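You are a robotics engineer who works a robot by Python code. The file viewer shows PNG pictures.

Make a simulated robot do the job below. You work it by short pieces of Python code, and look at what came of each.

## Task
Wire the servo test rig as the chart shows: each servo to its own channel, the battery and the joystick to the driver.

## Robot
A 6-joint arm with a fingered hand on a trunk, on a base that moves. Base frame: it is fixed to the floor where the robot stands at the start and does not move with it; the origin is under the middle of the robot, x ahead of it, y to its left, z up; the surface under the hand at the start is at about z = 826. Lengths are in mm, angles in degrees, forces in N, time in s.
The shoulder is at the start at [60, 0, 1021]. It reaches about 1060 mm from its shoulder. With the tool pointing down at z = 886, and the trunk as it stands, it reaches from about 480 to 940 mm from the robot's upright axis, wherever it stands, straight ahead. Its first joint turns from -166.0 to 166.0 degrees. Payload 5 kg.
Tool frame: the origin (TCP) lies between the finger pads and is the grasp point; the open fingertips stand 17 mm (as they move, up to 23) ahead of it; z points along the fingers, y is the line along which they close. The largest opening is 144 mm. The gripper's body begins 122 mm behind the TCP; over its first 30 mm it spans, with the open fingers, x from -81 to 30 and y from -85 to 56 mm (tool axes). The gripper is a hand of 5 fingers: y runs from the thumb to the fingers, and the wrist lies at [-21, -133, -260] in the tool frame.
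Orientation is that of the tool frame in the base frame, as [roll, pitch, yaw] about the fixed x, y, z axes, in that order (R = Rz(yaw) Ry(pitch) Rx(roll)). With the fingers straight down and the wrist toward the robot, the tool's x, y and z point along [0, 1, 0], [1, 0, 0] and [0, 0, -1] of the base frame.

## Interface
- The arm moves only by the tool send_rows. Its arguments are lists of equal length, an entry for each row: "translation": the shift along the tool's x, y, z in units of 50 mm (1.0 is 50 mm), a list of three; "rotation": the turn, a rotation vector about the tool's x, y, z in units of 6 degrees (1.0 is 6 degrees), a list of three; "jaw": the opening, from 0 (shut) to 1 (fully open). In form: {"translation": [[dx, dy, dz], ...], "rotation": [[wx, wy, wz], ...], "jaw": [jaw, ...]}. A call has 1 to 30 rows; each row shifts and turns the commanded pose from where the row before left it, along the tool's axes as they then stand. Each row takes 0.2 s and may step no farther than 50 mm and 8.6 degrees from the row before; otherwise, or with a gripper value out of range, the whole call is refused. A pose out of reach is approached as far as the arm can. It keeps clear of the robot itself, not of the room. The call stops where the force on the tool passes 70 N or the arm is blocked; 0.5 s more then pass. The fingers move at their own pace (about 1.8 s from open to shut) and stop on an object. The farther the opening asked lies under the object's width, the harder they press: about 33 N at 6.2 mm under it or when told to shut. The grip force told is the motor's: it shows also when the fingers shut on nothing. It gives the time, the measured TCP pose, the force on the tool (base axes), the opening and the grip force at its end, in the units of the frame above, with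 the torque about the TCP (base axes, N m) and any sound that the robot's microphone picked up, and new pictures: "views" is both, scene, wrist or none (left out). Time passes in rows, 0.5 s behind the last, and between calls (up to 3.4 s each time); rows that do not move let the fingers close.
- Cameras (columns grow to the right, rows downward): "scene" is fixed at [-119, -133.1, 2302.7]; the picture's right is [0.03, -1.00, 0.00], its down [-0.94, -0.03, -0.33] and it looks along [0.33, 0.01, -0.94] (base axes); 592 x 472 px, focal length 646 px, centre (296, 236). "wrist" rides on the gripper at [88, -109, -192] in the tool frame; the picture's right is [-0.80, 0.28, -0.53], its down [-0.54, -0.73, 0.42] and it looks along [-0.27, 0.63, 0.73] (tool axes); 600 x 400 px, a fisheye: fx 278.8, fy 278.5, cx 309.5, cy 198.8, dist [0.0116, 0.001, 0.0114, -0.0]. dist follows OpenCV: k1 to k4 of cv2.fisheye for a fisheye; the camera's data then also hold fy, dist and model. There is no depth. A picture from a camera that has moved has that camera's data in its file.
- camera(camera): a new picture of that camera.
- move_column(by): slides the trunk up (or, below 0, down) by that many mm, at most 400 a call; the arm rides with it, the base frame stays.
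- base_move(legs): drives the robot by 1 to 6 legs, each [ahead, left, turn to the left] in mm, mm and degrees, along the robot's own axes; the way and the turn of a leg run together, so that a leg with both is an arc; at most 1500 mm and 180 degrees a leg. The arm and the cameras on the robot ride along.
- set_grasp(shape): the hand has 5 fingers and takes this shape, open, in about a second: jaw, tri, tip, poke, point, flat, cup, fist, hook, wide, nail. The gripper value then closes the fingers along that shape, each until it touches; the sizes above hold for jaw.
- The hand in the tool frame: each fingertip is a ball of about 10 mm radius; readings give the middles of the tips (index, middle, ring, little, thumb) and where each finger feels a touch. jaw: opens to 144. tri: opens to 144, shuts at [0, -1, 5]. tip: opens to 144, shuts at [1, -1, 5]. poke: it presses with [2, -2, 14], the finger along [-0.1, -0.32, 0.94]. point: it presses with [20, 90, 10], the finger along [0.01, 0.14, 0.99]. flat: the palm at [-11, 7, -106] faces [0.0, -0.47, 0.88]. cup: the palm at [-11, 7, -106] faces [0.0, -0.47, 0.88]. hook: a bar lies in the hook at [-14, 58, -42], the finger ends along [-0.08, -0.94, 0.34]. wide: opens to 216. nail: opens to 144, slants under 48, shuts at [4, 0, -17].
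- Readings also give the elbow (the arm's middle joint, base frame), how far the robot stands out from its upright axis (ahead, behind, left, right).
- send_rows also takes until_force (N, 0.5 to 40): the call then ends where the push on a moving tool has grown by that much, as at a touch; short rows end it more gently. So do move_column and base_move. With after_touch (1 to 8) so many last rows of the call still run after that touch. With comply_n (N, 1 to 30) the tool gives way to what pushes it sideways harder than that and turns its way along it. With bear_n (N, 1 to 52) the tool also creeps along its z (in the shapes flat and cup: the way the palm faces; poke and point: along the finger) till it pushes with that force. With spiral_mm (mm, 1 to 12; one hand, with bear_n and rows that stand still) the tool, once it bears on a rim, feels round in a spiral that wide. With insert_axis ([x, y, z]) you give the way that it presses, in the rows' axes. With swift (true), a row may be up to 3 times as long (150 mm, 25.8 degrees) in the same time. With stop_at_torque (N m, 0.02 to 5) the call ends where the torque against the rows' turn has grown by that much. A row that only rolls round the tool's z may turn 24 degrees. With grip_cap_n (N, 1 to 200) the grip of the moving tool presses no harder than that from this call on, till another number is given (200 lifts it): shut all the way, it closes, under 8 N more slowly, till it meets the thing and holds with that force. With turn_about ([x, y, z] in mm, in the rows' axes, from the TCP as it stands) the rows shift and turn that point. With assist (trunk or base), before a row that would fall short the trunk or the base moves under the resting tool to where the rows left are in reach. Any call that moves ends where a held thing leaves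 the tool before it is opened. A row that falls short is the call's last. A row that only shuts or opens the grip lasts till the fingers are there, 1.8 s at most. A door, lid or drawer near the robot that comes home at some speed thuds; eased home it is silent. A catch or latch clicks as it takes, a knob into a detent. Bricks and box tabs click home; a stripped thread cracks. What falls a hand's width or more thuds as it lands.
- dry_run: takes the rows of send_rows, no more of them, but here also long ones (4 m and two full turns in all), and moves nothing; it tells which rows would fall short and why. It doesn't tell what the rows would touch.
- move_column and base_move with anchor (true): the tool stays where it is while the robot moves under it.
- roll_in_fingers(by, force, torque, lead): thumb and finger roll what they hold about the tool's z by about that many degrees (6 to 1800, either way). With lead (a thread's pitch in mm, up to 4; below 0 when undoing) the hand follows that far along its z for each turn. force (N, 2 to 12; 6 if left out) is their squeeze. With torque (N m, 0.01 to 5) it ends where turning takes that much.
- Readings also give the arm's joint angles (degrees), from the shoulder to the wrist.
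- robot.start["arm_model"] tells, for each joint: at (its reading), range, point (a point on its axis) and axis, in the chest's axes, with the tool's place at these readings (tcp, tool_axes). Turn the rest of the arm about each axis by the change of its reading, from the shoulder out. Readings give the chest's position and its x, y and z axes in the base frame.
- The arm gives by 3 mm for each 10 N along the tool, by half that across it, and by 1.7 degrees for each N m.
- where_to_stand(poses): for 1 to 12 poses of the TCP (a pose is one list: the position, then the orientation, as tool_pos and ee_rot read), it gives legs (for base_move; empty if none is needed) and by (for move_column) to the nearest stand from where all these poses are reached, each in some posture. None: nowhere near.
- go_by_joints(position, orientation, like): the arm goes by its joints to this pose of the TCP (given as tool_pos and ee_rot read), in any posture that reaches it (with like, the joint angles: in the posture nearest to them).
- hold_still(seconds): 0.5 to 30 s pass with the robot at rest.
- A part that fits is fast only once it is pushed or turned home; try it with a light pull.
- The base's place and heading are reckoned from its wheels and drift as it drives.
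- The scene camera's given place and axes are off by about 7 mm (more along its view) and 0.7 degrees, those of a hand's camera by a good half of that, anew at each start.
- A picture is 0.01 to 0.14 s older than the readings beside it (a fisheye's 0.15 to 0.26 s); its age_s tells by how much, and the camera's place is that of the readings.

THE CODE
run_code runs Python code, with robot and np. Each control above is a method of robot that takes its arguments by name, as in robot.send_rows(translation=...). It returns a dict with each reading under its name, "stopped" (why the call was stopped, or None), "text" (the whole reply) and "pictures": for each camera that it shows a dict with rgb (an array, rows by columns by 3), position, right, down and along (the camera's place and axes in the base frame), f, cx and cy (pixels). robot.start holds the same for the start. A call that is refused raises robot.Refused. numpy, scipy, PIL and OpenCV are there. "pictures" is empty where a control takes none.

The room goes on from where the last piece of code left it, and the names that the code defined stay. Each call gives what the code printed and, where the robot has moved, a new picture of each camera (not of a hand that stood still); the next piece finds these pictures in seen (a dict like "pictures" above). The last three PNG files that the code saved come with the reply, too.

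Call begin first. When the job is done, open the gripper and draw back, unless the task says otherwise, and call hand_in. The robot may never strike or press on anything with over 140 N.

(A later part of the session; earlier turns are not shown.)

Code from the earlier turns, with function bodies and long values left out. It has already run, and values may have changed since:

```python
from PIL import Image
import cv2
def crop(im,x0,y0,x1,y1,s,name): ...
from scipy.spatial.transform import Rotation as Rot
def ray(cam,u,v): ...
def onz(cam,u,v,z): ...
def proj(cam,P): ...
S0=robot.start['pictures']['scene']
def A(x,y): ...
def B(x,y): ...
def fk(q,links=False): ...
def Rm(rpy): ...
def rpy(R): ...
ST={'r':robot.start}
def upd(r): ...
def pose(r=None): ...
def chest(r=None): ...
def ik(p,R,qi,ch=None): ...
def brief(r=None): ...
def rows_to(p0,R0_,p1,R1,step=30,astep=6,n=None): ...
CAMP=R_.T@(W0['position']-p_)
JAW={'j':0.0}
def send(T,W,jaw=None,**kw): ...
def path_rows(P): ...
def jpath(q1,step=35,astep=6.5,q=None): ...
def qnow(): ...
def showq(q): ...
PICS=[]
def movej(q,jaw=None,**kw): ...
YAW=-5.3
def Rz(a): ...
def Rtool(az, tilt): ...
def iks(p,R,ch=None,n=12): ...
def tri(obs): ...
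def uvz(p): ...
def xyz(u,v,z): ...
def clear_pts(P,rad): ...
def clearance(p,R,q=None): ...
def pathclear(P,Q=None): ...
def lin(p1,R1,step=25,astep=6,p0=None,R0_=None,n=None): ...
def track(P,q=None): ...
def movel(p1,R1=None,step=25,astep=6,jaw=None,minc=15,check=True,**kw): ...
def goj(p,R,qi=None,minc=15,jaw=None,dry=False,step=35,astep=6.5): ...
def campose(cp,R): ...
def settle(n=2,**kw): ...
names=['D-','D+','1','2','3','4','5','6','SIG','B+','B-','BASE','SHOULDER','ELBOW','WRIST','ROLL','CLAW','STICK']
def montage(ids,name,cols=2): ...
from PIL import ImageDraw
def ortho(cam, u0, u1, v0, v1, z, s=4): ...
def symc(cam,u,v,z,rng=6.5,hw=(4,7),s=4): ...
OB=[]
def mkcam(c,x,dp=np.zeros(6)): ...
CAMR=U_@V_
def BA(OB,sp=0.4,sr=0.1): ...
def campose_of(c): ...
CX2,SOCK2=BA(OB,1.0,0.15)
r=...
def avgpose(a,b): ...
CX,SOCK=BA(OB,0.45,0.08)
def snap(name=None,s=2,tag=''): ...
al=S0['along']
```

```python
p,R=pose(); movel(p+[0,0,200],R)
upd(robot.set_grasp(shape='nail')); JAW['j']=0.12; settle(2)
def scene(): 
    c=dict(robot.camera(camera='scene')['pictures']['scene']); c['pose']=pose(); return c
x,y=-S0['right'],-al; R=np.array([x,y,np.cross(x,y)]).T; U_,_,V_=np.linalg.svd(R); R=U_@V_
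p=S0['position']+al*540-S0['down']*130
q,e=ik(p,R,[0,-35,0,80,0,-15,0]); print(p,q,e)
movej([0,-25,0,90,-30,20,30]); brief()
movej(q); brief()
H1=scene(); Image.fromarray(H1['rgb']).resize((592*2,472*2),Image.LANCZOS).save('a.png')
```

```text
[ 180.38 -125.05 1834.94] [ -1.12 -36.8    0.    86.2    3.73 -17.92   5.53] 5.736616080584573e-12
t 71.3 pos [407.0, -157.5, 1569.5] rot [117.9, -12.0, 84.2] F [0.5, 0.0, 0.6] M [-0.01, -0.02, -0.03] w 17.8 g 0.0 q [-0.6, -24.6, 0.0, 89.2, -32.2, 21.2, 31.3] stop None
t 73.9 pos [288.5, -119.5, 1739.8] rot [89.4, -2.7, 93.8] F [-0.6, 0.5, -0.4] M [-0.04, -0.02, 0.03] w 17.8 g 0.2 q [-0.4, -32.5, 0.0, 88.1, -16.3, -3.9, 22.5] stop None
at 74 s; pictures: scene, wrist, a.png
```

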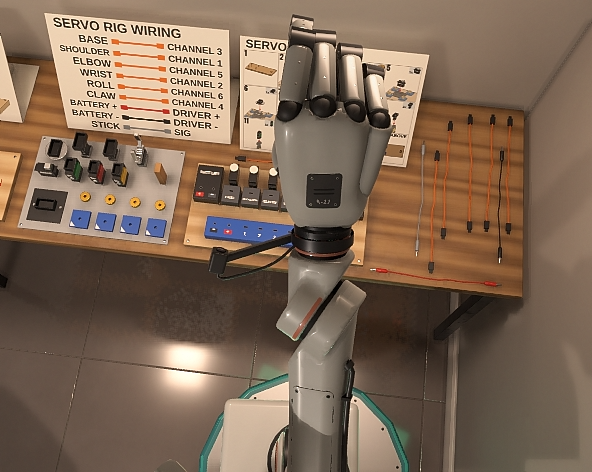

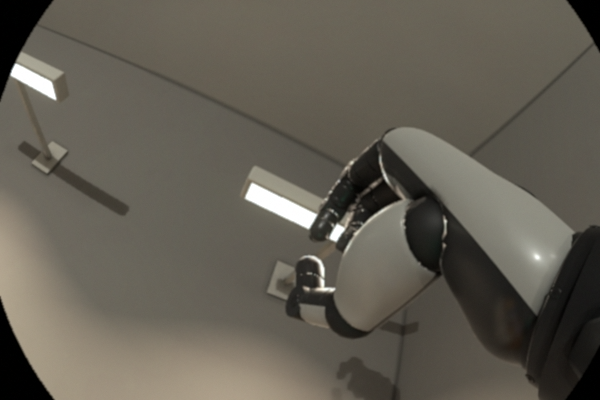

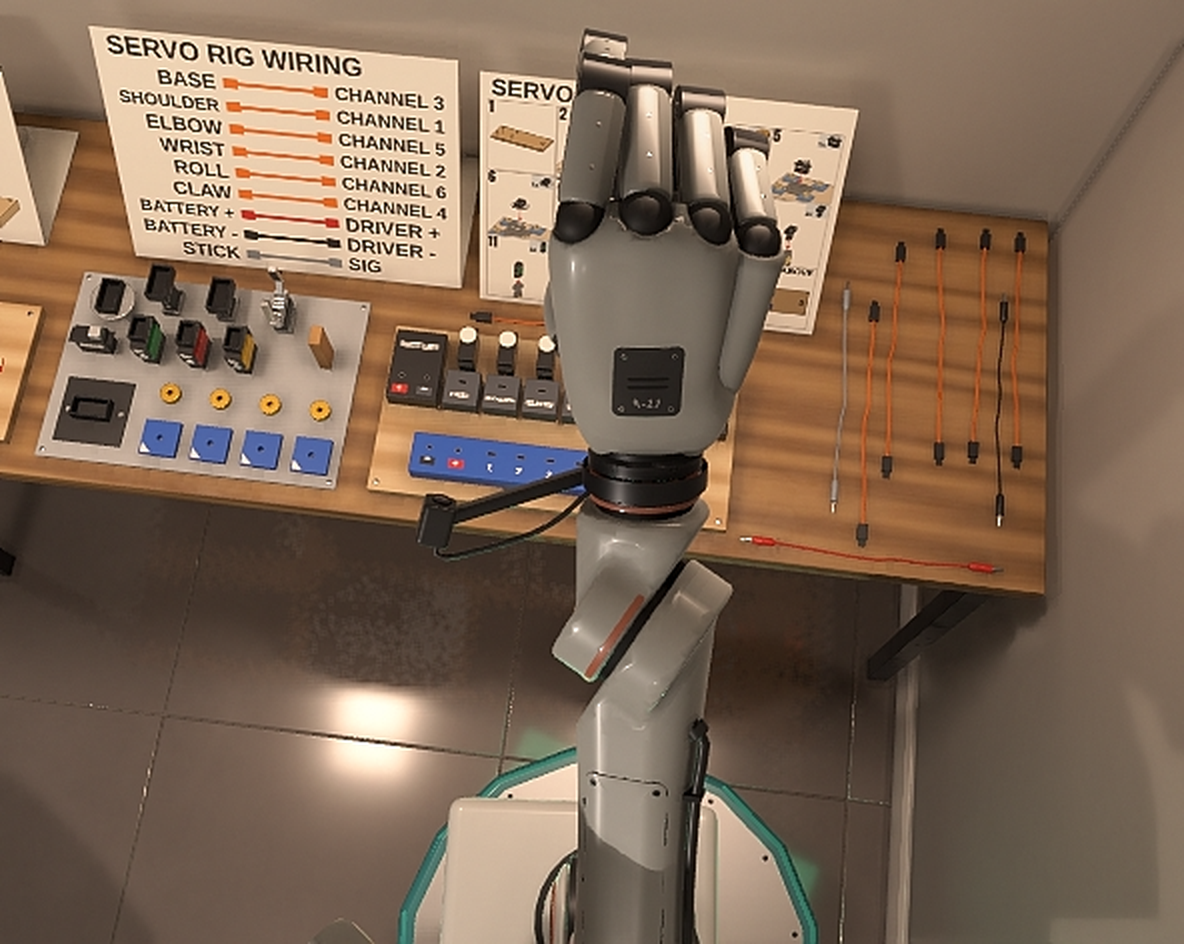

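```python
print(ST['r']['text'])
def toolview(c,plane,val,a0,a1,b0,b1,s=5,grid=True):
    p,R=c['pose']; A_,B_=np.meshgrid(a1-(np.arange(int((a1-a0)*s))+.5)/s,b1-(np.arange(int((b1-b0)*s))+.5)/s)
    L=np.stack([A_,np.full_like(A_,val),B_],-1) if plane=='y' else np.stack([np.full_like(A_,val),A_,B_],-1)
    m=proj(c,L@R.T+p).astype(np.float32); o=cv2.remap(c['rgb'],m[...,0],m[...,1],cv2.INTER_CUBIC)
    im=Image.fromarray(o); d=ImageDraw.Draw(im)
    if grid:
        for a in range(int(np.ceil(a0/20))*20,a1,20):
            for b in range(int(np.ceil(b0/20))*20,b1,20):
                X,Y=(a1-a)*s,(b1-b)*s; d.ellipse([X-2,Y-2,X+2,Y+2],fill=(0,255,0) if (a or b) else (255,0,0))
    return np.array(im)
upd(robot.set_grasp(shape='tip')); JAW['j']=0.12; settle(2); settle(2)
H2=scene()
Image.fromarray(np.hstack([toolview(H,'y',25,-100,50,-130,30,4) for H in(H1,H2)])).save('a.png')
q=qnow(); q[6]+=-95; showq(q); q[6]+=190; showq(q)
```

```text
time_s: 73.9
tool_pos: [288.5, -119.5, 1739.8]
ee_rot: [89.4, -2.7, 93.8]
contact_force: [-0.6, 0.5, -0.4]
moment: [-0.04, -0.02, 0.03]
width: 17.8
gripper_force: 0.2
shape: nail
fingertips: [[3.8, 19.5, -15.8], [-11.8, -4.0, -67.4], [-35.0, -9.6, -77.8], [-52.3, -12.6, -87.0], [2.1, -20.1, -18.0]]
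joint angles: [-0.4, -32.5, 0.0, 88.1, -16.3, -3.9, 22.5]
elbow: [-286.8, -156.9, 1338.7]
out of reach, approached as far as the arm can: row 7 (row 7: the arm would meet the robot's body; short by 7.0 mm and 1.0 degrees)
joints allow a turn about the tool's z of: [0.0, 0.0]
trunk travel left (down, up): [-430.0, 160.0]
robot x, y, heading: [-188.4, -154.3, 0.0]
stands out: [474.0, 319.0, 319.0, 319.0]
chest position: [-188.7, -153.5, 1020.3]
chest axes: [[1.0, 0.0014, 0.0002], [-0.0014, 1.0, -0.0004], [-0.0002, 0.0004, 1.0]]
q [ -0.4 -32.5   0.   88.1 -16.3  -3.9 -72.5] tcp [ 271.95 -196.47 1764.15] elbow [-286.11 -155.79 1339.88] wrist [  30.18 -153.19 1604.05] cam [ 152.06 -173.95 1559.84] look [0.6  0.09 0.8 ] z [ 0.64 -0.58  0.5 ]
q [ -0.4 -32.5   0.   88.1 -16.3  -3.9 117.5] tcp [ 239.41 -100.44 1802.57] elbow [-286.11 -155.79 1339.88] wrist [  30.18 -153.19 1604.05] cam [  16.48 -148.36 1734.54] look [0.93 0.01 0.37] z [0.56 0.61 0.56]
at 78 s; pictures: scene, wrist, a.png
```

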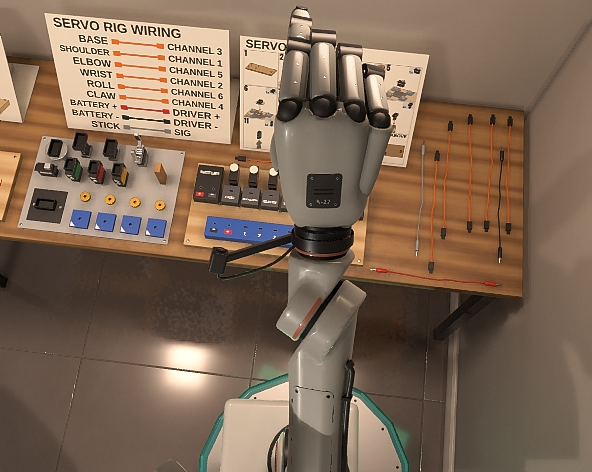

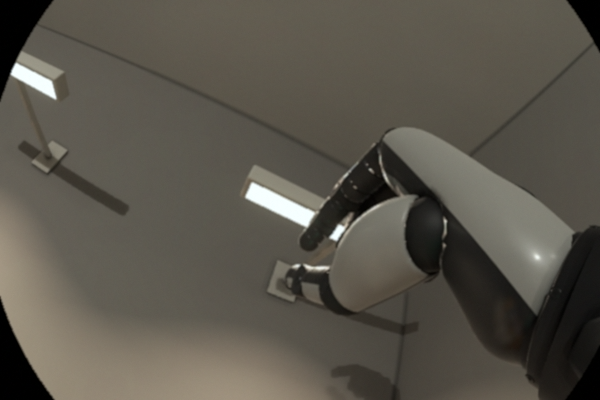

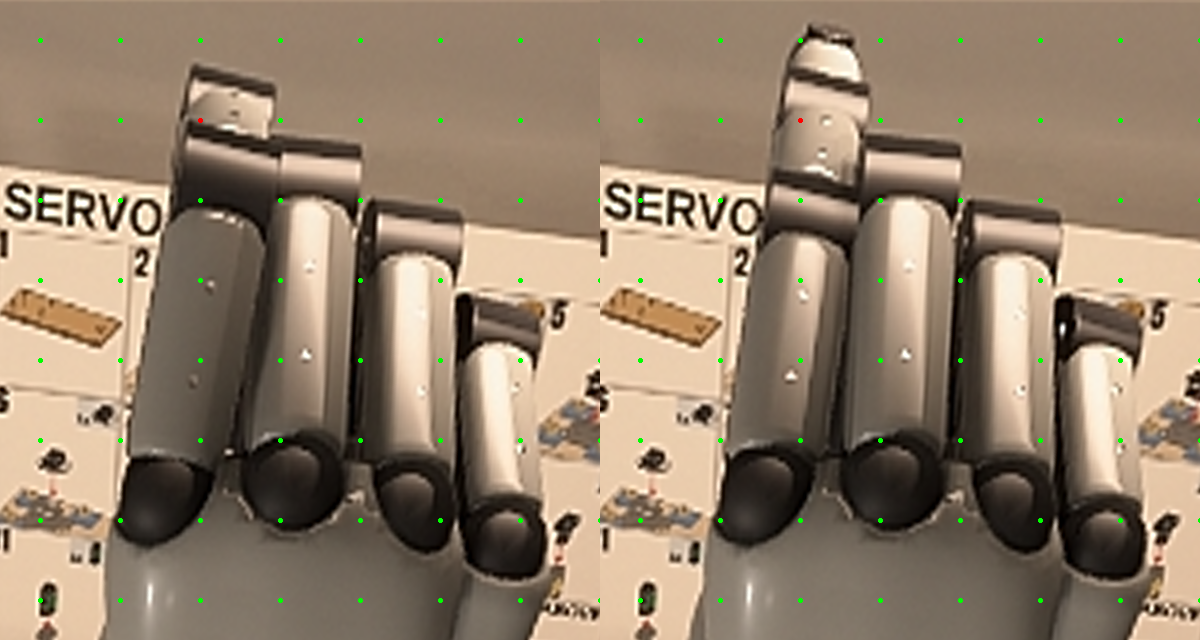

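```python
best=None
for q5 in range(-60,-10,10):
  for q4 in range(-140,140,10):
    for q6 in range(-170,170,10):
        q=np.array([0,-26,0,76,q4,q5,q6],float); a,b=fk(q); c,C=chest(); a=C@a+c; b=C@b
        d=S0['position']-a; d/=np.linalg.norm(d); px=proj(S0,a)
        sc=b[:,0]@d
        if 60<px[1]<400 and 100<px[0]<500 and (best is None or sc>best[0]): best=(sc,q,a,b,px)
print(best); showq(best[1])
```

```text
(np.float64(0.9985106774044548), array([   0.,  -26.,    0.,   76.,  -80.,  -40., -150.]), array([ 181.28,   41.95, 1815.2 ]), array([[-0.46,  0.88,  0.13],
       [-0.27, -0.28,  0.92],
       [ 0.84,  0.39,  0.37]]), array([103.55,  87.74]))
q [   0.  -26.    0.   76.  -80.  -40. -150.] tcp [ 181.28   41.95 1815.2 ] elbow [-248.97 -154.64 1355.62] wrist [  39.99 -154.33 1649.47] cam [  19.69 -128.4  1776.52] look [0.77 0.57 0.29] z [0.13 0.92 0.37]
at 78 s; pictures: none, as the robot has not moved
```

```python
best=None
for q5 in range(-50,-5,5):
  for q4 in range(-60,60,10):
    for q6 in range(40,170,5):
        q=np.array([5,-26,0,76,q4,q5,q6],float); a,b=fk(q); c,C=chest(); a=C@a+c; b=C@b
        d=S0['position']-a; d/=np.linalg.norm(d); px=proj(S0,a)
        sc=b[:,0]@d
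        if 60<px[1]<400 and 100<px[0]<500 and (best is None or sc>best[0]): best=(sc,q,a,b,px)
print(best); q=best[1]
r=upd(robot.go_by_joints(position=best[2].tolist(),orientation=rpy(best[3]).tolist(),like=q.tolist())); brief(); settle(2)
H3=scene()
upd(robot.set_grasp(shape='nail')); JAW['j']=0.12; settle(2); settle(2)
H4=scene(); print(ST['r']['fingertips'])
Image.fromarray(np.hstack([toolview(H,'x',0,-90,80,-110,40,4) for H in(H3,H4)])).save('a.png')
```

```text
(np.float64(0.958922733359384), array([  5., -26.,   0.,  76., -50., -30., 165.]), array([ 171.46,  -32.55, 1872.76]), array([[-0.76,  0.59,  0.27],
       [-0.14, -0.56,  0.82],
       [ 0.63,  0.59,  0.5 ]]), array([176.71,  60.67]))
t 82.4 pos [172.3, -33.4, 1872.7] rot [49.4, -39.1, -169.6] F [-0.5, -0.5, 0.2] M [0.01, 0.02, 0.01] w 15.3 g 0.0 q [5.5, -25.9, 0.0, 75.9, -50.0, -30.4, 165.8] stop None
[[3.8, 18.8, -15.7], [-11.8, -4.0, -67.4], [-34.9, -10.0, -78.1], [-50.6, -12.1, -87.0], [3.4, -19.8, -17.5]]
at 87 s; pictures: scene, wrist, a.png
```

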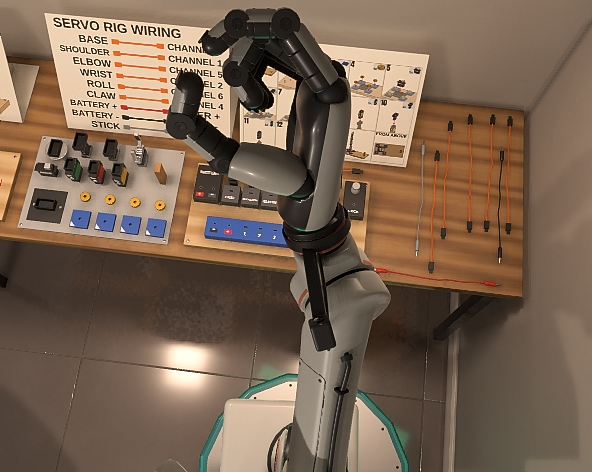

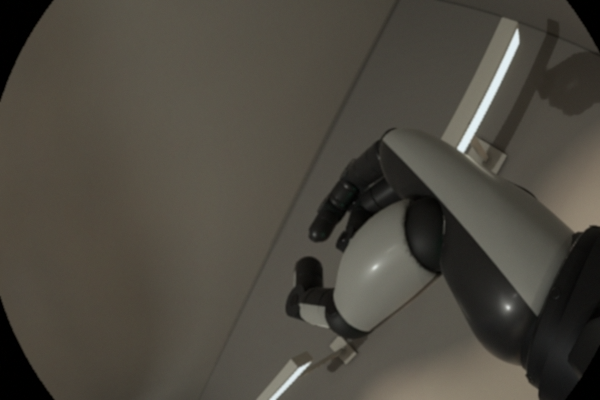

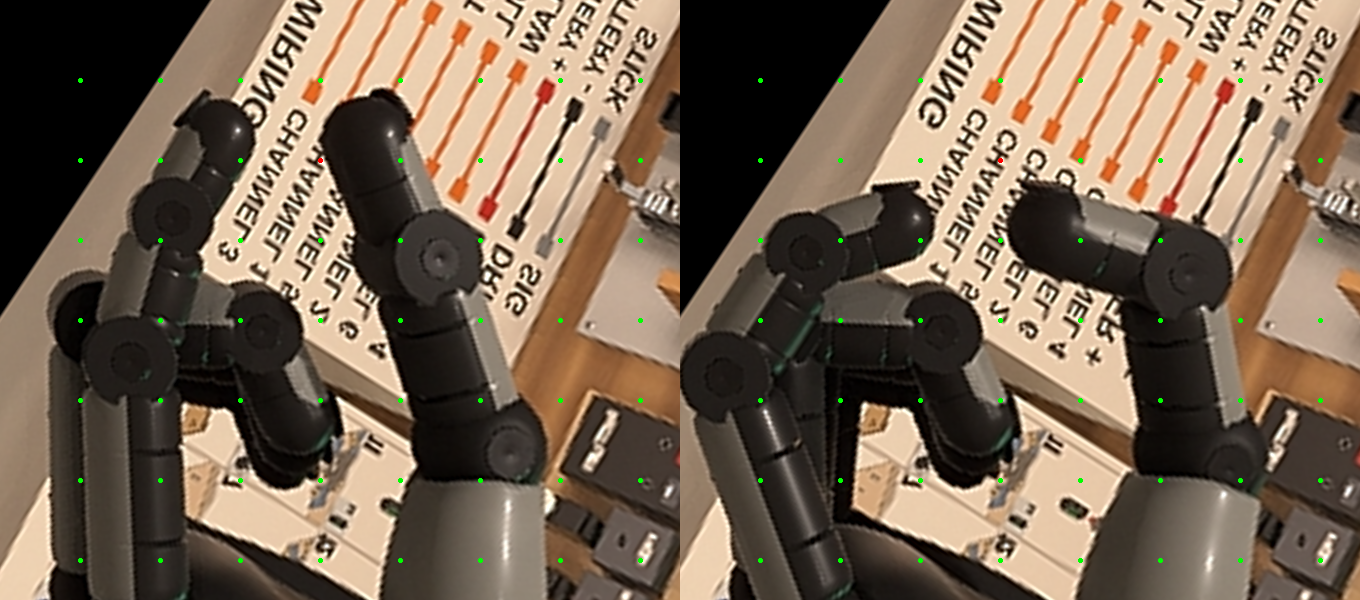

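```python
upd(robot.set_grasp(shape='tip')); JAW['j']=0.2; settle(2)
R=Rtool(YAW,35); p=xyz(470,-430,1050); sols=iks(p,R); print(sols)
q,e=ik(p,R,[25,10,0,100,100,-40,0]); print(q,e,clearance(p,R,q))
movej([5,-15,0,90,20,-35,60]); brief()
goj(p,R,qi=q,minc=40); settle(); brief(); snap('a.png')
```

```text
[array([ 22.82,   0.82,   0.  , 111.98, -60.61,  40.25, 108.41]), array([ 22.83,   0.81,   0.  , 112.  , 140.14, -40.23, -50.81])]
[ 22.83   0.81   0.   112.   140.14 -40.23 -50.81] 2.1878067292360431e-13 {'table': (210, 0), 'rwall': (149, 4), 'bwall': (341, 0), 'chart': (243, 1), 'rig': (223, 5), 'kit': (552, 15)}
t 94.4 pos [414.9, -172.7, 1717.4] rot [59.1, -40.9, 135.1] F [0.0, -0.3, 1.2] M [0.01, 0.02, -0.01] w 26.9 g 0.1 q [4.7, -15.1, 0.0, 90.2, 20.8, -35.4, 59.5] stop None
t 100.1 pos [428.7, -478.1, 1050.9] rot [179.8, -34.9, -4.9] F [0.5, -0.2, 0.0] M [0.02, 0.0, -0.02] w 26.9 g 0.1 q [23.7, 0.8, 0.0, 111.8, 140.4, -39.4, -52.3] stop None
at 100 s; pictures: scene, wrist, a.png
```

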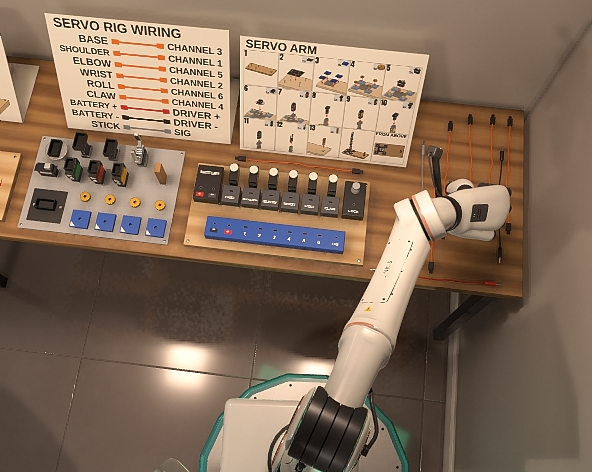

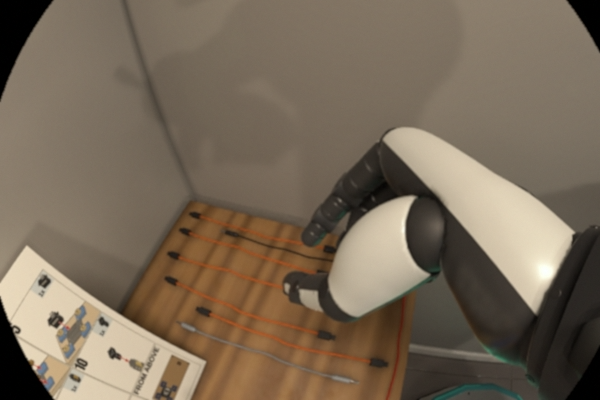

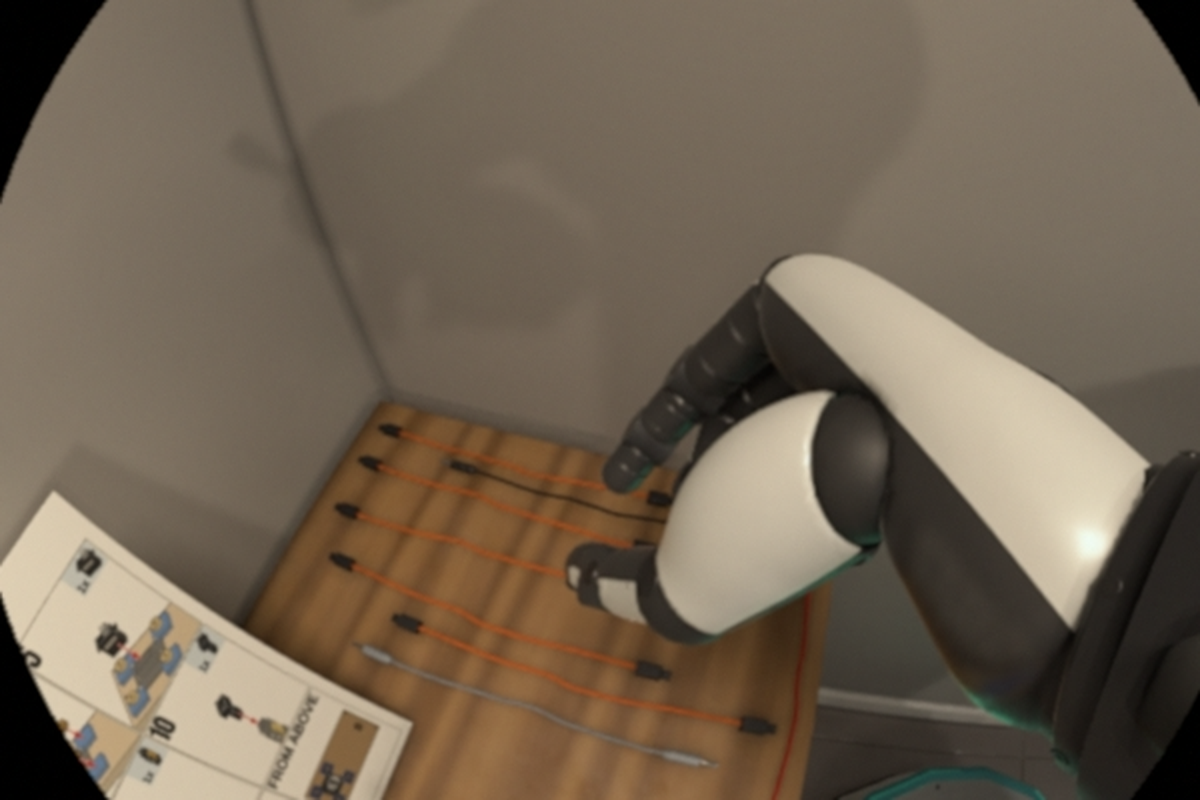

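```python
movel(xyz(600,-450,930),Rtool(YAW,30)); settle(); brief(); iA=snap('c.png')
movel(xyz(450,-380,1080),Rtool(YAW,35))
R=Rtool(YAW+180,-60); p=campose(xyz(300,-440,1100),R)
q=goj(p,R,qi=[40,0,0,120,-70,-70,0],dry=True)
goj(p,R,qi=q,minc=40); brief()
movel(campose(xyz(290,-450,925),R),R); settle(); brief(); iB=snap('a.png')
movel(campose(xyz(345,-460,925),R),R); settle(); brief(); iC=snap('b.png')
```

```text
t 103.3 pos [555.1, -502.8, 929.7] rot [179.9, -30.0, -5.7] F [-0.1, 0.4, 0.2] M [-0.04, -0.01, 0.0] w 26.9 g 0.1 q [20.2, 29.0, 0.0, 90.2, 136.1, -42.2, -44.6] stop None
[ 41.63  12.41   0.   101.21 -83.93 -82.69  25.09] 35 {'table': (241, 0, 35), 'rwall': (70, 0, 11), 'bwall': (221, 0, 26), 'chart': (214, 0, 35), 'rig': (199, 2, 35), 'kit': (515, 3, 35)}
t 114.8 pos [479.3, -375.7, 1078.8] rot [179.7, 59.8, 174.8] F [0.0, -1.0, -0.3] M [0.03, -0.05, -0.04] w 26.9 g 0.0 q [41.5, 12.7, 0.0, 100.9, -83.9, -83.0, 25.5] stop None
t 117.1 pos [466.8, -387.8, 905.9] rot [-179.6, 60.1, 174.9] F [0.1, -0.2, 0.4] M [-0.01, 0.01, -0.01] w 26.9 g 0.0 q [43.3, 25.7, 0.0, 110.0, -77.7, -77.5, -0.4] stop None
t 118.7 pos [520.3, -399.6, 906.3] rot [179.1, 59.9, 173.9] F [-0.1, 0.0, -0.5] M [0.01, -0.01, 0.01] w 26.9 g 0.1 q [40.5, 32.1, 0.0, 99.7, -78.1, -76.2, 4.1] stop None
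at 119 s; pictures: scene, wrist, c.png, a.png, b.png
```

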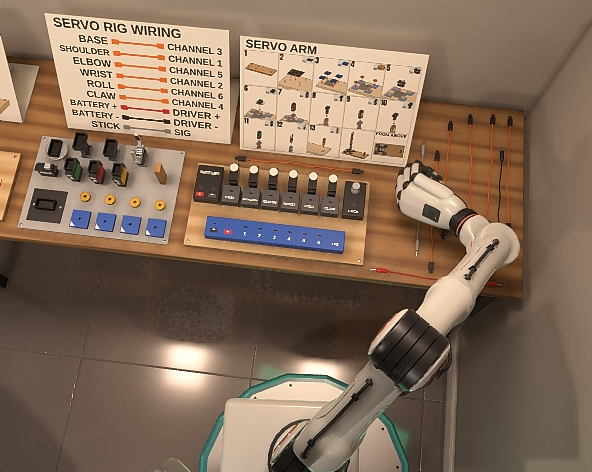

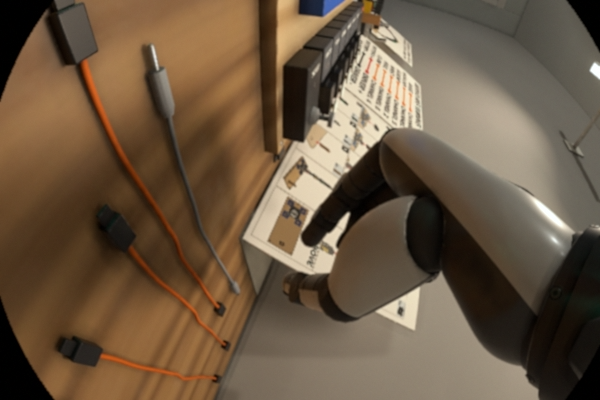

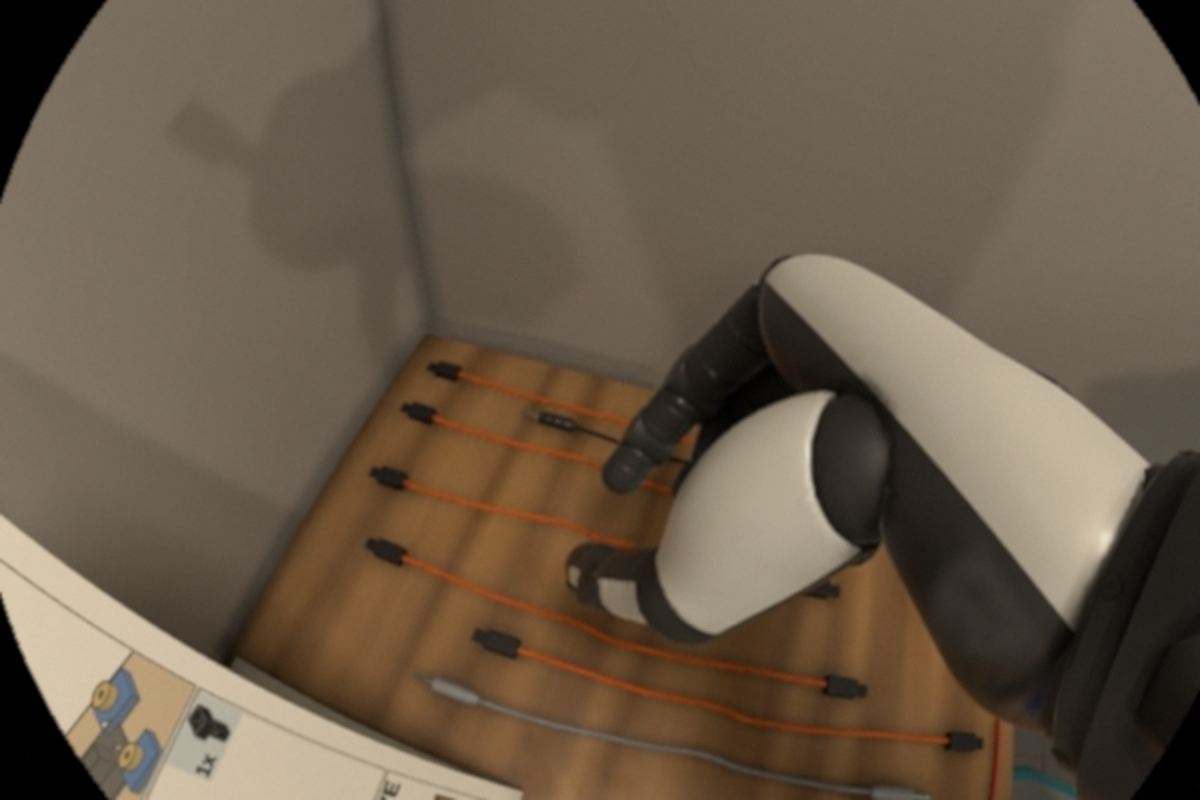

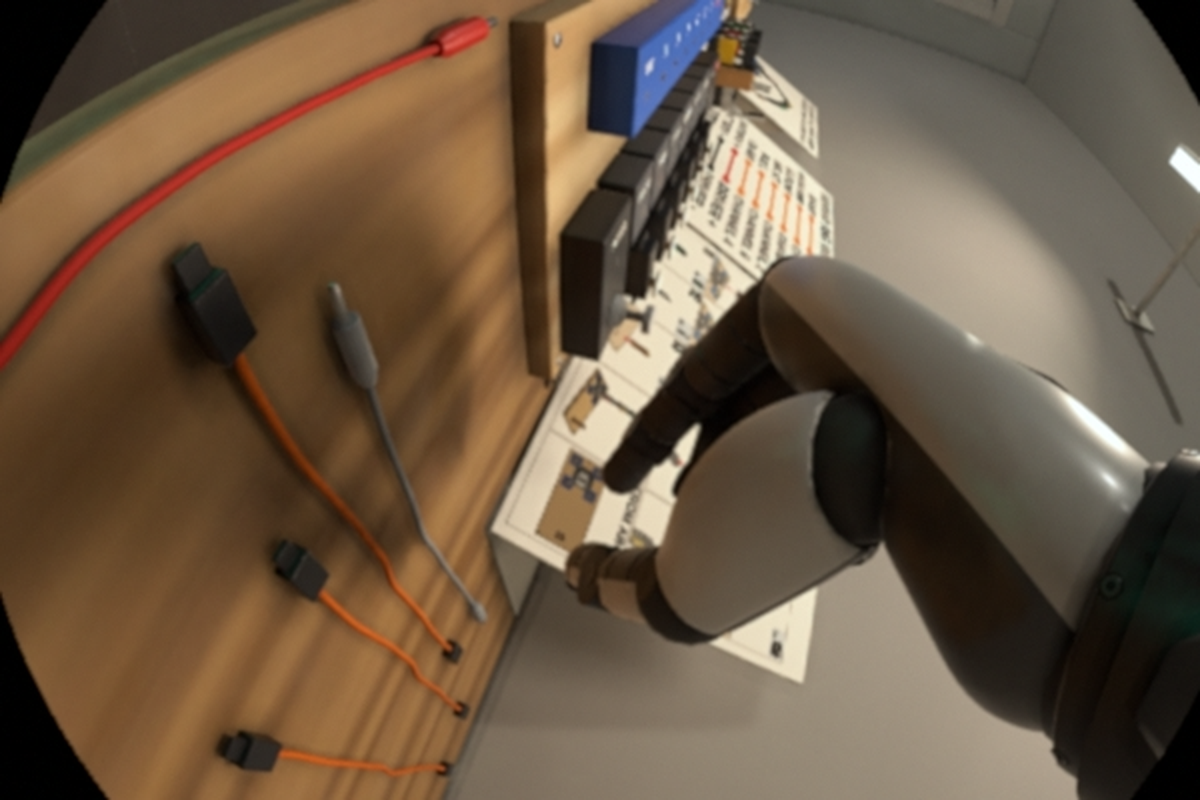

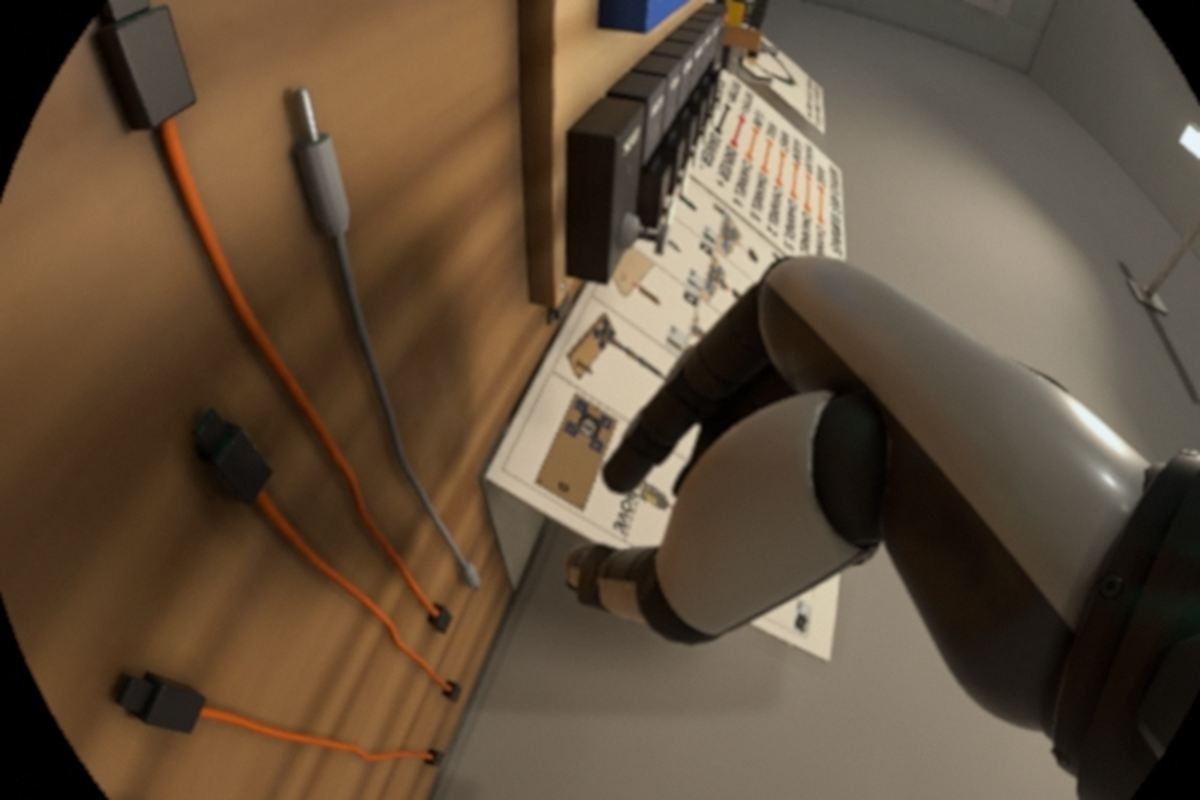

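```python
def zoom(i,cx,cy,h=35,s=8,g=1.0,gam=0.6):
    c=PICS[i] if isinstance(i,int) else i
    M=np.array([[s,0,-(cx-h)*s+ (s-1)/2],[0,s,-(cy-h)*s+(s-1)/2]],float)
    o=cv2.warpAffine(c['rgb'],M,(2*h*s,2*h*s),flags=cv2.INTER_CUBIC)
    return np.clip(255*(o/255.*g)**gam,0,255).astype(np.uint8)
def unz(cx,cy,X,Y,h=35,s=8): return (cx-h+(X+.5)/s-.5,cy-h+(Y+.5)/s-.5)
Image.fromarray(np.vstack([np.hstack([zoom(iB,106,152),zoom(iC,74,35)]),np.hstack([zoom(iB,176,168),zoom(iC,160,80)])])).save('a.png')
```

```text
at 119 s; pictures: a.png
```

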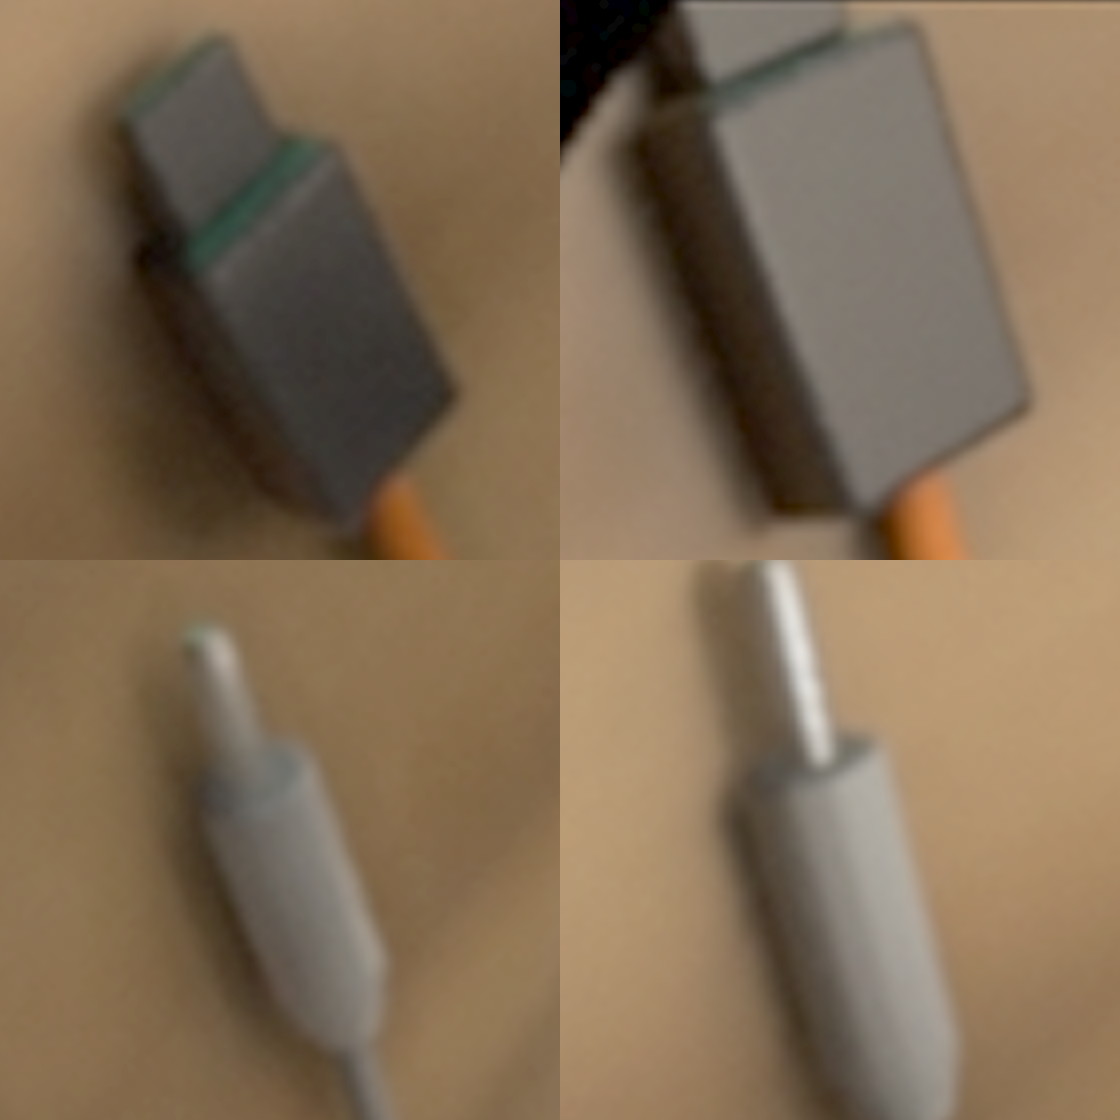

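```python
a={'TFr':((208,280),(718-560,122)),'TFl':((333,147),(915-560,30)),'TBl':((459,395),(1030-560,405)),'TBr':((345,532),(865-560,516)),'BFr':((138,262),(640-560,125)),'BBr':((272,495),(770-560,518))}
for k,(p1,p2) in a.items():
    P,e=tri([(PICS[iB],*unz(106,152,*p1)),(PICS[iC],*unz(74,35,*p2))]); print(k,uvz(P),e)
for p1 in [(130,120),(228,42),(192,235),(283,135)]: print('tongue',uvz(onz(PICS[iB],*unz(106,152,*p1),831.5)))
a={'pinbase':((250,785-560),(818-560,765-560))}
for k,(p1,p2) in a.items():
    P,e=tri([(PICS[iB],*unz(176,168,*p1)),(PICS[iC],*unz(160,80,*p2))]); print(k,uvz(P),e)
P,e=tri([(PICS[iB],*unz(176,168,203,640-560)),(PICS[iC],150.7,46)]); print('pintip',uvz(P),e)
Image.fromarray(np.hstack([ortho(PICS[iB],335,460,-450,-350,830.5,6),ortho(PICS[iC],335,460,-450,-350,830.5,6)])).save('a.png')
```

```text
TFr [ 349.25 -408.69  827.9 ] [0.2, 0.2]
TFl [ 348.93 -398.16  827.67] [0.4, 0.5]
TBl [ 367.43 -398.03  827.94] [0.2, 0.2]
TBr [ 367.72 -408.83  828.24] [0.8, 1.0]
BFr [ 348.39 -409.54  822.95] [0.2, 0.2]
BBr [ 367.46 -408.84  820.68] [0.3, 0.4]
tongue [ 337.17 -410.15  831.5 ]
tongue [ 337.56 -403.53  831.5 ]
tongue [ 344.36 -410.02  831.5 ]
tongue [ 343.79 -402.9   831.5 ]
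pinbase [ 391.57 -368.14  825.41] [0.9, 1.1]
pintip [ 379.24 -366.88  824.09] [0.6, 0.7]
at 119 s; pictures: a.png
```

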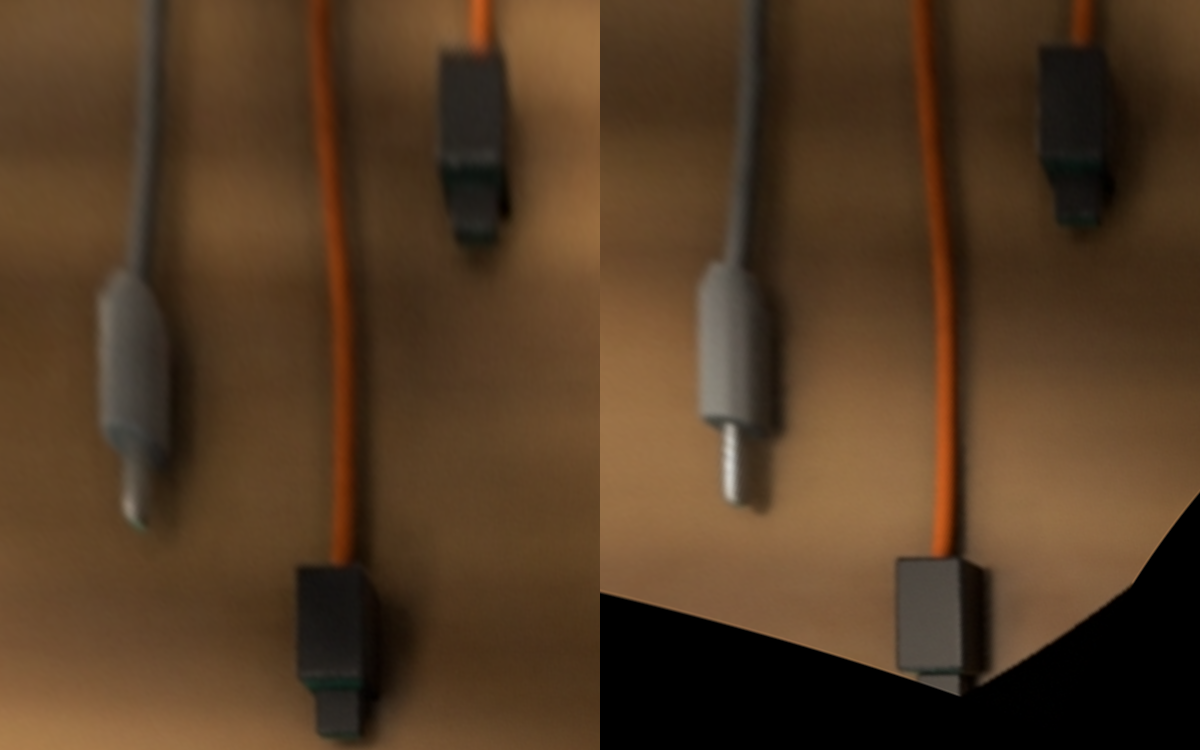

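```python
ZT=821.
def send(T,W,jaw=None,**kw):
    if jaw is None: jaw=JAW['j']
    J=list(jaw) if hasattr(jaw,'__len__') else [float(jaw)]*len(T)
    JAW['j']=J[-1]; r=None
    for i in range(0,len(T),30):
        r=upd(robot.send_rows(translation=T[i:i+30],rotation=W[i:i+30],jaw=J[i:i+30],**kw))
        ex=extra(r)
        if ex: print('  >>',ex)
        if r['stopped'] or 'out of reach' in r['text']: break
    return r
STD=('time_s','tool_pos','ee_rot','contact_force','mean force','moment','width','gripper_force','shape','fingertips:','joint angles','elbow','trunk travel','robot x','stands out','chest ','joints allow')
def extra(r): return ' | '.join(l for l in r['text'].split('\n') if not l.startswith(STD))
p,R=pose(); movel(p+[-30,60,170],R)
R=Rtool(YAW,40); p=xyz(480,-310,1080)
goj(p,R,qi=[20,0,0,112,130,-40,-40],minc=40); brief()
movel(xyz(480,-305,860),R,jaw=0.14); brief()
p,R=pose(); r=movel(p+[0,0,-35],R,step=2,check=False,until_force=3); brief(); print(uvz(pose()[0]))
r=settle(3); print(r['text'])
```

```text
t 128.7 pos [449.8, -354.3, 1078.7] rot [179.6, -40.2, -5.5] F [-0.3, -0.2, -0.5] M [0.01, -0.05, 0.02] w 26.9 g 0.2 q [6.9, -4.1, 0.0, 115.5, 135.8, -52.0, -29.0] stop None
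Traceback (most recent call last):
  File "code28", line 18, in <module>
    movel(xyz(480,-305,860),R,jaw=0.14); brief()
    ~~~~~^^^^^^^^^^^^^^^^^^^^^^^^^^^^^^
  File "code11", line 45, in movel
    if E.max()>1 or min(v[0] for v in cl.values())<minc or dq>25: raise RuntimeError(f'movel: E {E.max():.1f} dq {dq:.0f} {cl} {Q[-1]}')
                                                                  ^^^^^^^^^^^^^^^^^^^^^^^^^^^^^^^^^^^^^^^^^^^^^^^^^^^^^^^^^^^^^^^^^^^^^^
RuntimeError: movel: E 0.0 dq 6 {'table': (26, 0, 9), 'rwall': (268, 3, 0), 'bwall': (331, 0, 0), 'chart': (126, 0, 9), 'rig': (7, 6, 9), 'kit': (344, 15, 9)} [  6.27  15.65   0.   127.61  95.88 -42.55  16.55]
at 129 s; pictures: scene, wrist
```

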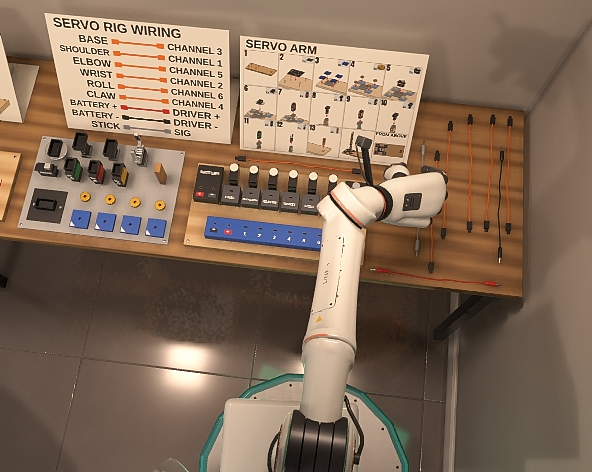

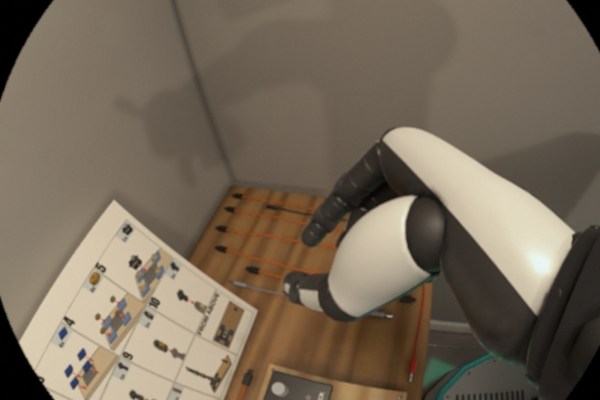

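```python
HS=np.array([[1,17,5,9],[0,-18,4,11],[3,31,-15,10],[5,43,-50,12],[10,42,-95,16],[0,-35,-25,11],[5,-47,-72,16],[3,-45,-100,28],[-25,10,-125,42],[-25,-35,-160,45],[-20,50,-35,12],[-15,10,-42,11],[-43,45,-50,12],[-38,8,-55,11],[-65,35,-70,12],[-56,5,-70,10],[-65,25,-110,17],[-21,-80,-195,42],[-21,-133,-260,62],[88,-109,-197,24],[55,-100,-200,18]],float)
def gridim(o,u0,u1,v0,v1,s,step=10,gam=0.7):
    im=Image.fromarray(np.clip(255*(o/255.)**gam,0,255).astype(np.uint8)); d=ImageDraw.Draw(im)
    for u in range(int(np.ceil(u0/step))*step,int(u1),step):
        d.text((2,(u1-u)*s-5),str(u),fill=(255,255,0))
        for v in range(int(np.ceil(v0/step))*step,int(v1),step):
            X,Y=(v1-v)*s,(u1-u)*s; d.ellipse([X-1,Y-1,X+1,Y+1],fill=(0,255,0))
    for v in range(int(np.ceil(v0/step))*step,int(v1),step): d.text(((v1-v)*s-10,2),str(v),fill=(255,255,0))
    return np.array(im)
def og(i,u0,u1,v0,v1,z,s=6,step=10,gam=0.7):
    c=PICS[i] if isinstance(i,(int,np.integer)) else i
    return gridim(ortho(c,u0,u1,v0,v1,z,s),u0,u1,v0,v1,s,step,gam)
def save(ims,name='a.png'): Image.fromarray(np.hstack(ims) if isinstance(ims,list) else ims).save(name)
movel(xyz(610,-410,870),R,jaw=0.14); settle(); brief(); i1=snap()
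save([og(i,620,700,-450,-360,824.5) for i in (iA,i1)])
```

```text
t 131.9 pos [569.7, -463.2, 870.0] rot [-180.0, -39.8, -5.2] F [0.1, 0.3, 1.2] M [0.01, 0.02, -0.01] w 20.5 g 0.2 q [17.1, 31.5, 0.0, 100.2, 103.6, -33.6, -7.4] stop None
at 132 s; pictures: scene, wrist, a.png
```

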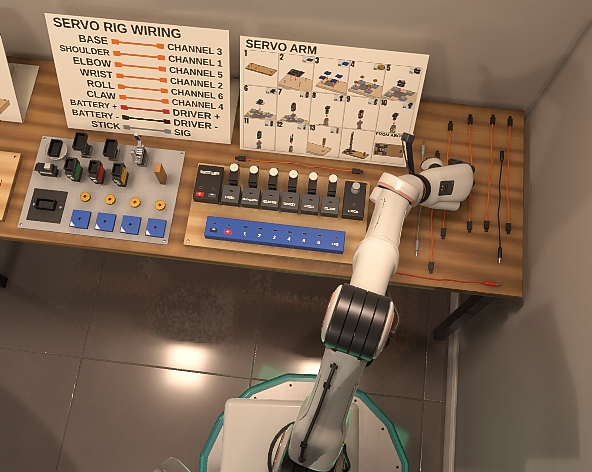

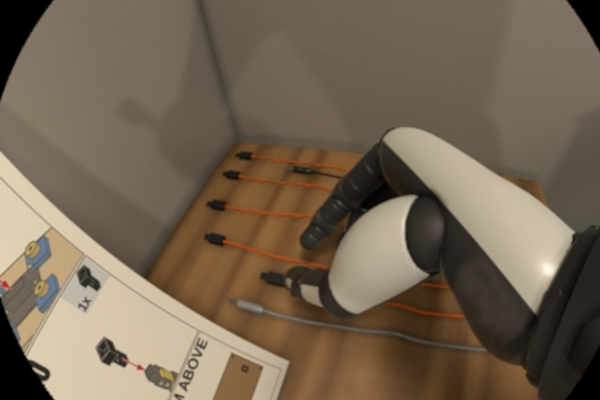

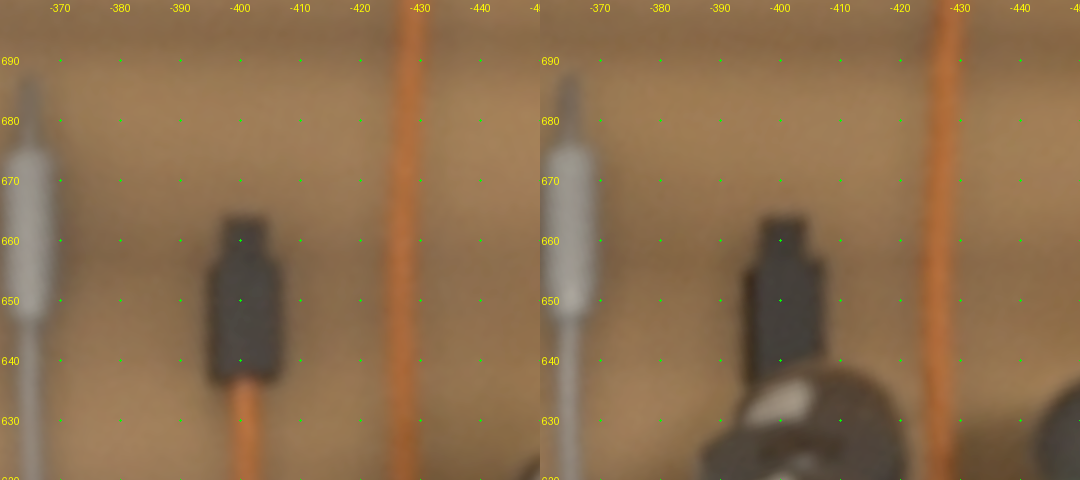

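```python
G0=np.array([0.5,-0.5,5.0])
def gpos(): p,R=pose(); return uvz(p+R@G0)
def gog(u,v,z,R=None,**kw):
    if R is None: R=pose()[1]
    return movel(xyz(u,v,z)-R@G0,R,**kw)
def wmove(d,step=2,**kw):
    p,R=pose(); return movel(p+xyz(*d),R,step=step,check=False,**kw)
R=Rtool(YAW,40)
gog(643.5,-400.8,850,R,jaw=0.115,minc=5); settle(); gog(643.5,-400.8,841,R,minc=3); settle(); print(gpos()); i2=snap()
wmove([0,0,-16],step=1.5,until_force=3); brief(); print(gpos())
r=settle(3); print(r['text']); i3=snap()
save([zoom(i2,300,255,45,6),zoom(i3,300,255,45,6)])
```

```text
[ 642.35 -400.3   841.79]
  >> touch: [-, -, -, -, [-8.0, -21.8, 17.1]] | stopped in row 8: the force on the tool changed by as much as was asked; the commanded pose now lies on the row's line, as far along as the tool got
t 136.7 pos [600.1, -458.3, 836.4] rot [-179.8, -40.0, -5.4] F [0.2, 0.7, 1.6] M [0.04, -0.02, -0.02] w 15.9 g 0.1 q [15.8, 38.2, 0.0, 94.6, 102.4, -34.5, -4.4] stop stopped in row 8: the force on the tool changed by as much as was asked; the commanded pose now lies on the row's line, as far along as the tool got
[ 643.46 -400.4   832.89]
  >> touch: [-, -, -, -, [-7.7, -21.8, 17.2]]
time_s: 137.4
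tool_pos: [600.3, -458.2, 836.7]
ee_rot: [-179.8, -40.0, -5.4]
contact_force: [0.8, -0.2, 2.7]
mean force: [0.51, 0.19, 1.41]
moment: [0.02, -0.03, 0.0]
width: 15.9
gripper_force: 0.0
shape: tip
fingertips: [[1.9, 18.4, 5.8], [-13.0, -5.2, -67.1], [-34.9, -10.0, -78.1], [-52.1, -12.3, -88.4], [0.2, -19.9, 3.5]]
touch: [-, -, -, -, [-7.7, -21.8, 17.2]]
joint angles: [15.8, 38.2, 0.0, 94.6, 102.4, -34.5, -4.4]
elbow: [110.9, -221.0, 1273.3]
joints allow a turn about the tool's z of: [40.0, -280.0]
trunk travel left (down, up): [-430.0, 160.0]
robot x, y, heading: [-188.4, -154.3, 0.0]
stands out: [810.0, 319.0, 319.0, 363.0]
chest position: [-187.0, -154.5, 1020.7]
chest axes: [[1.0, 0.0014, -0.0014], [-0.0014, 1.0, 0.0002], [0.0014, -0.0002, 1.0]]
at 137 s; pictures: scene, wrist, a.png
```

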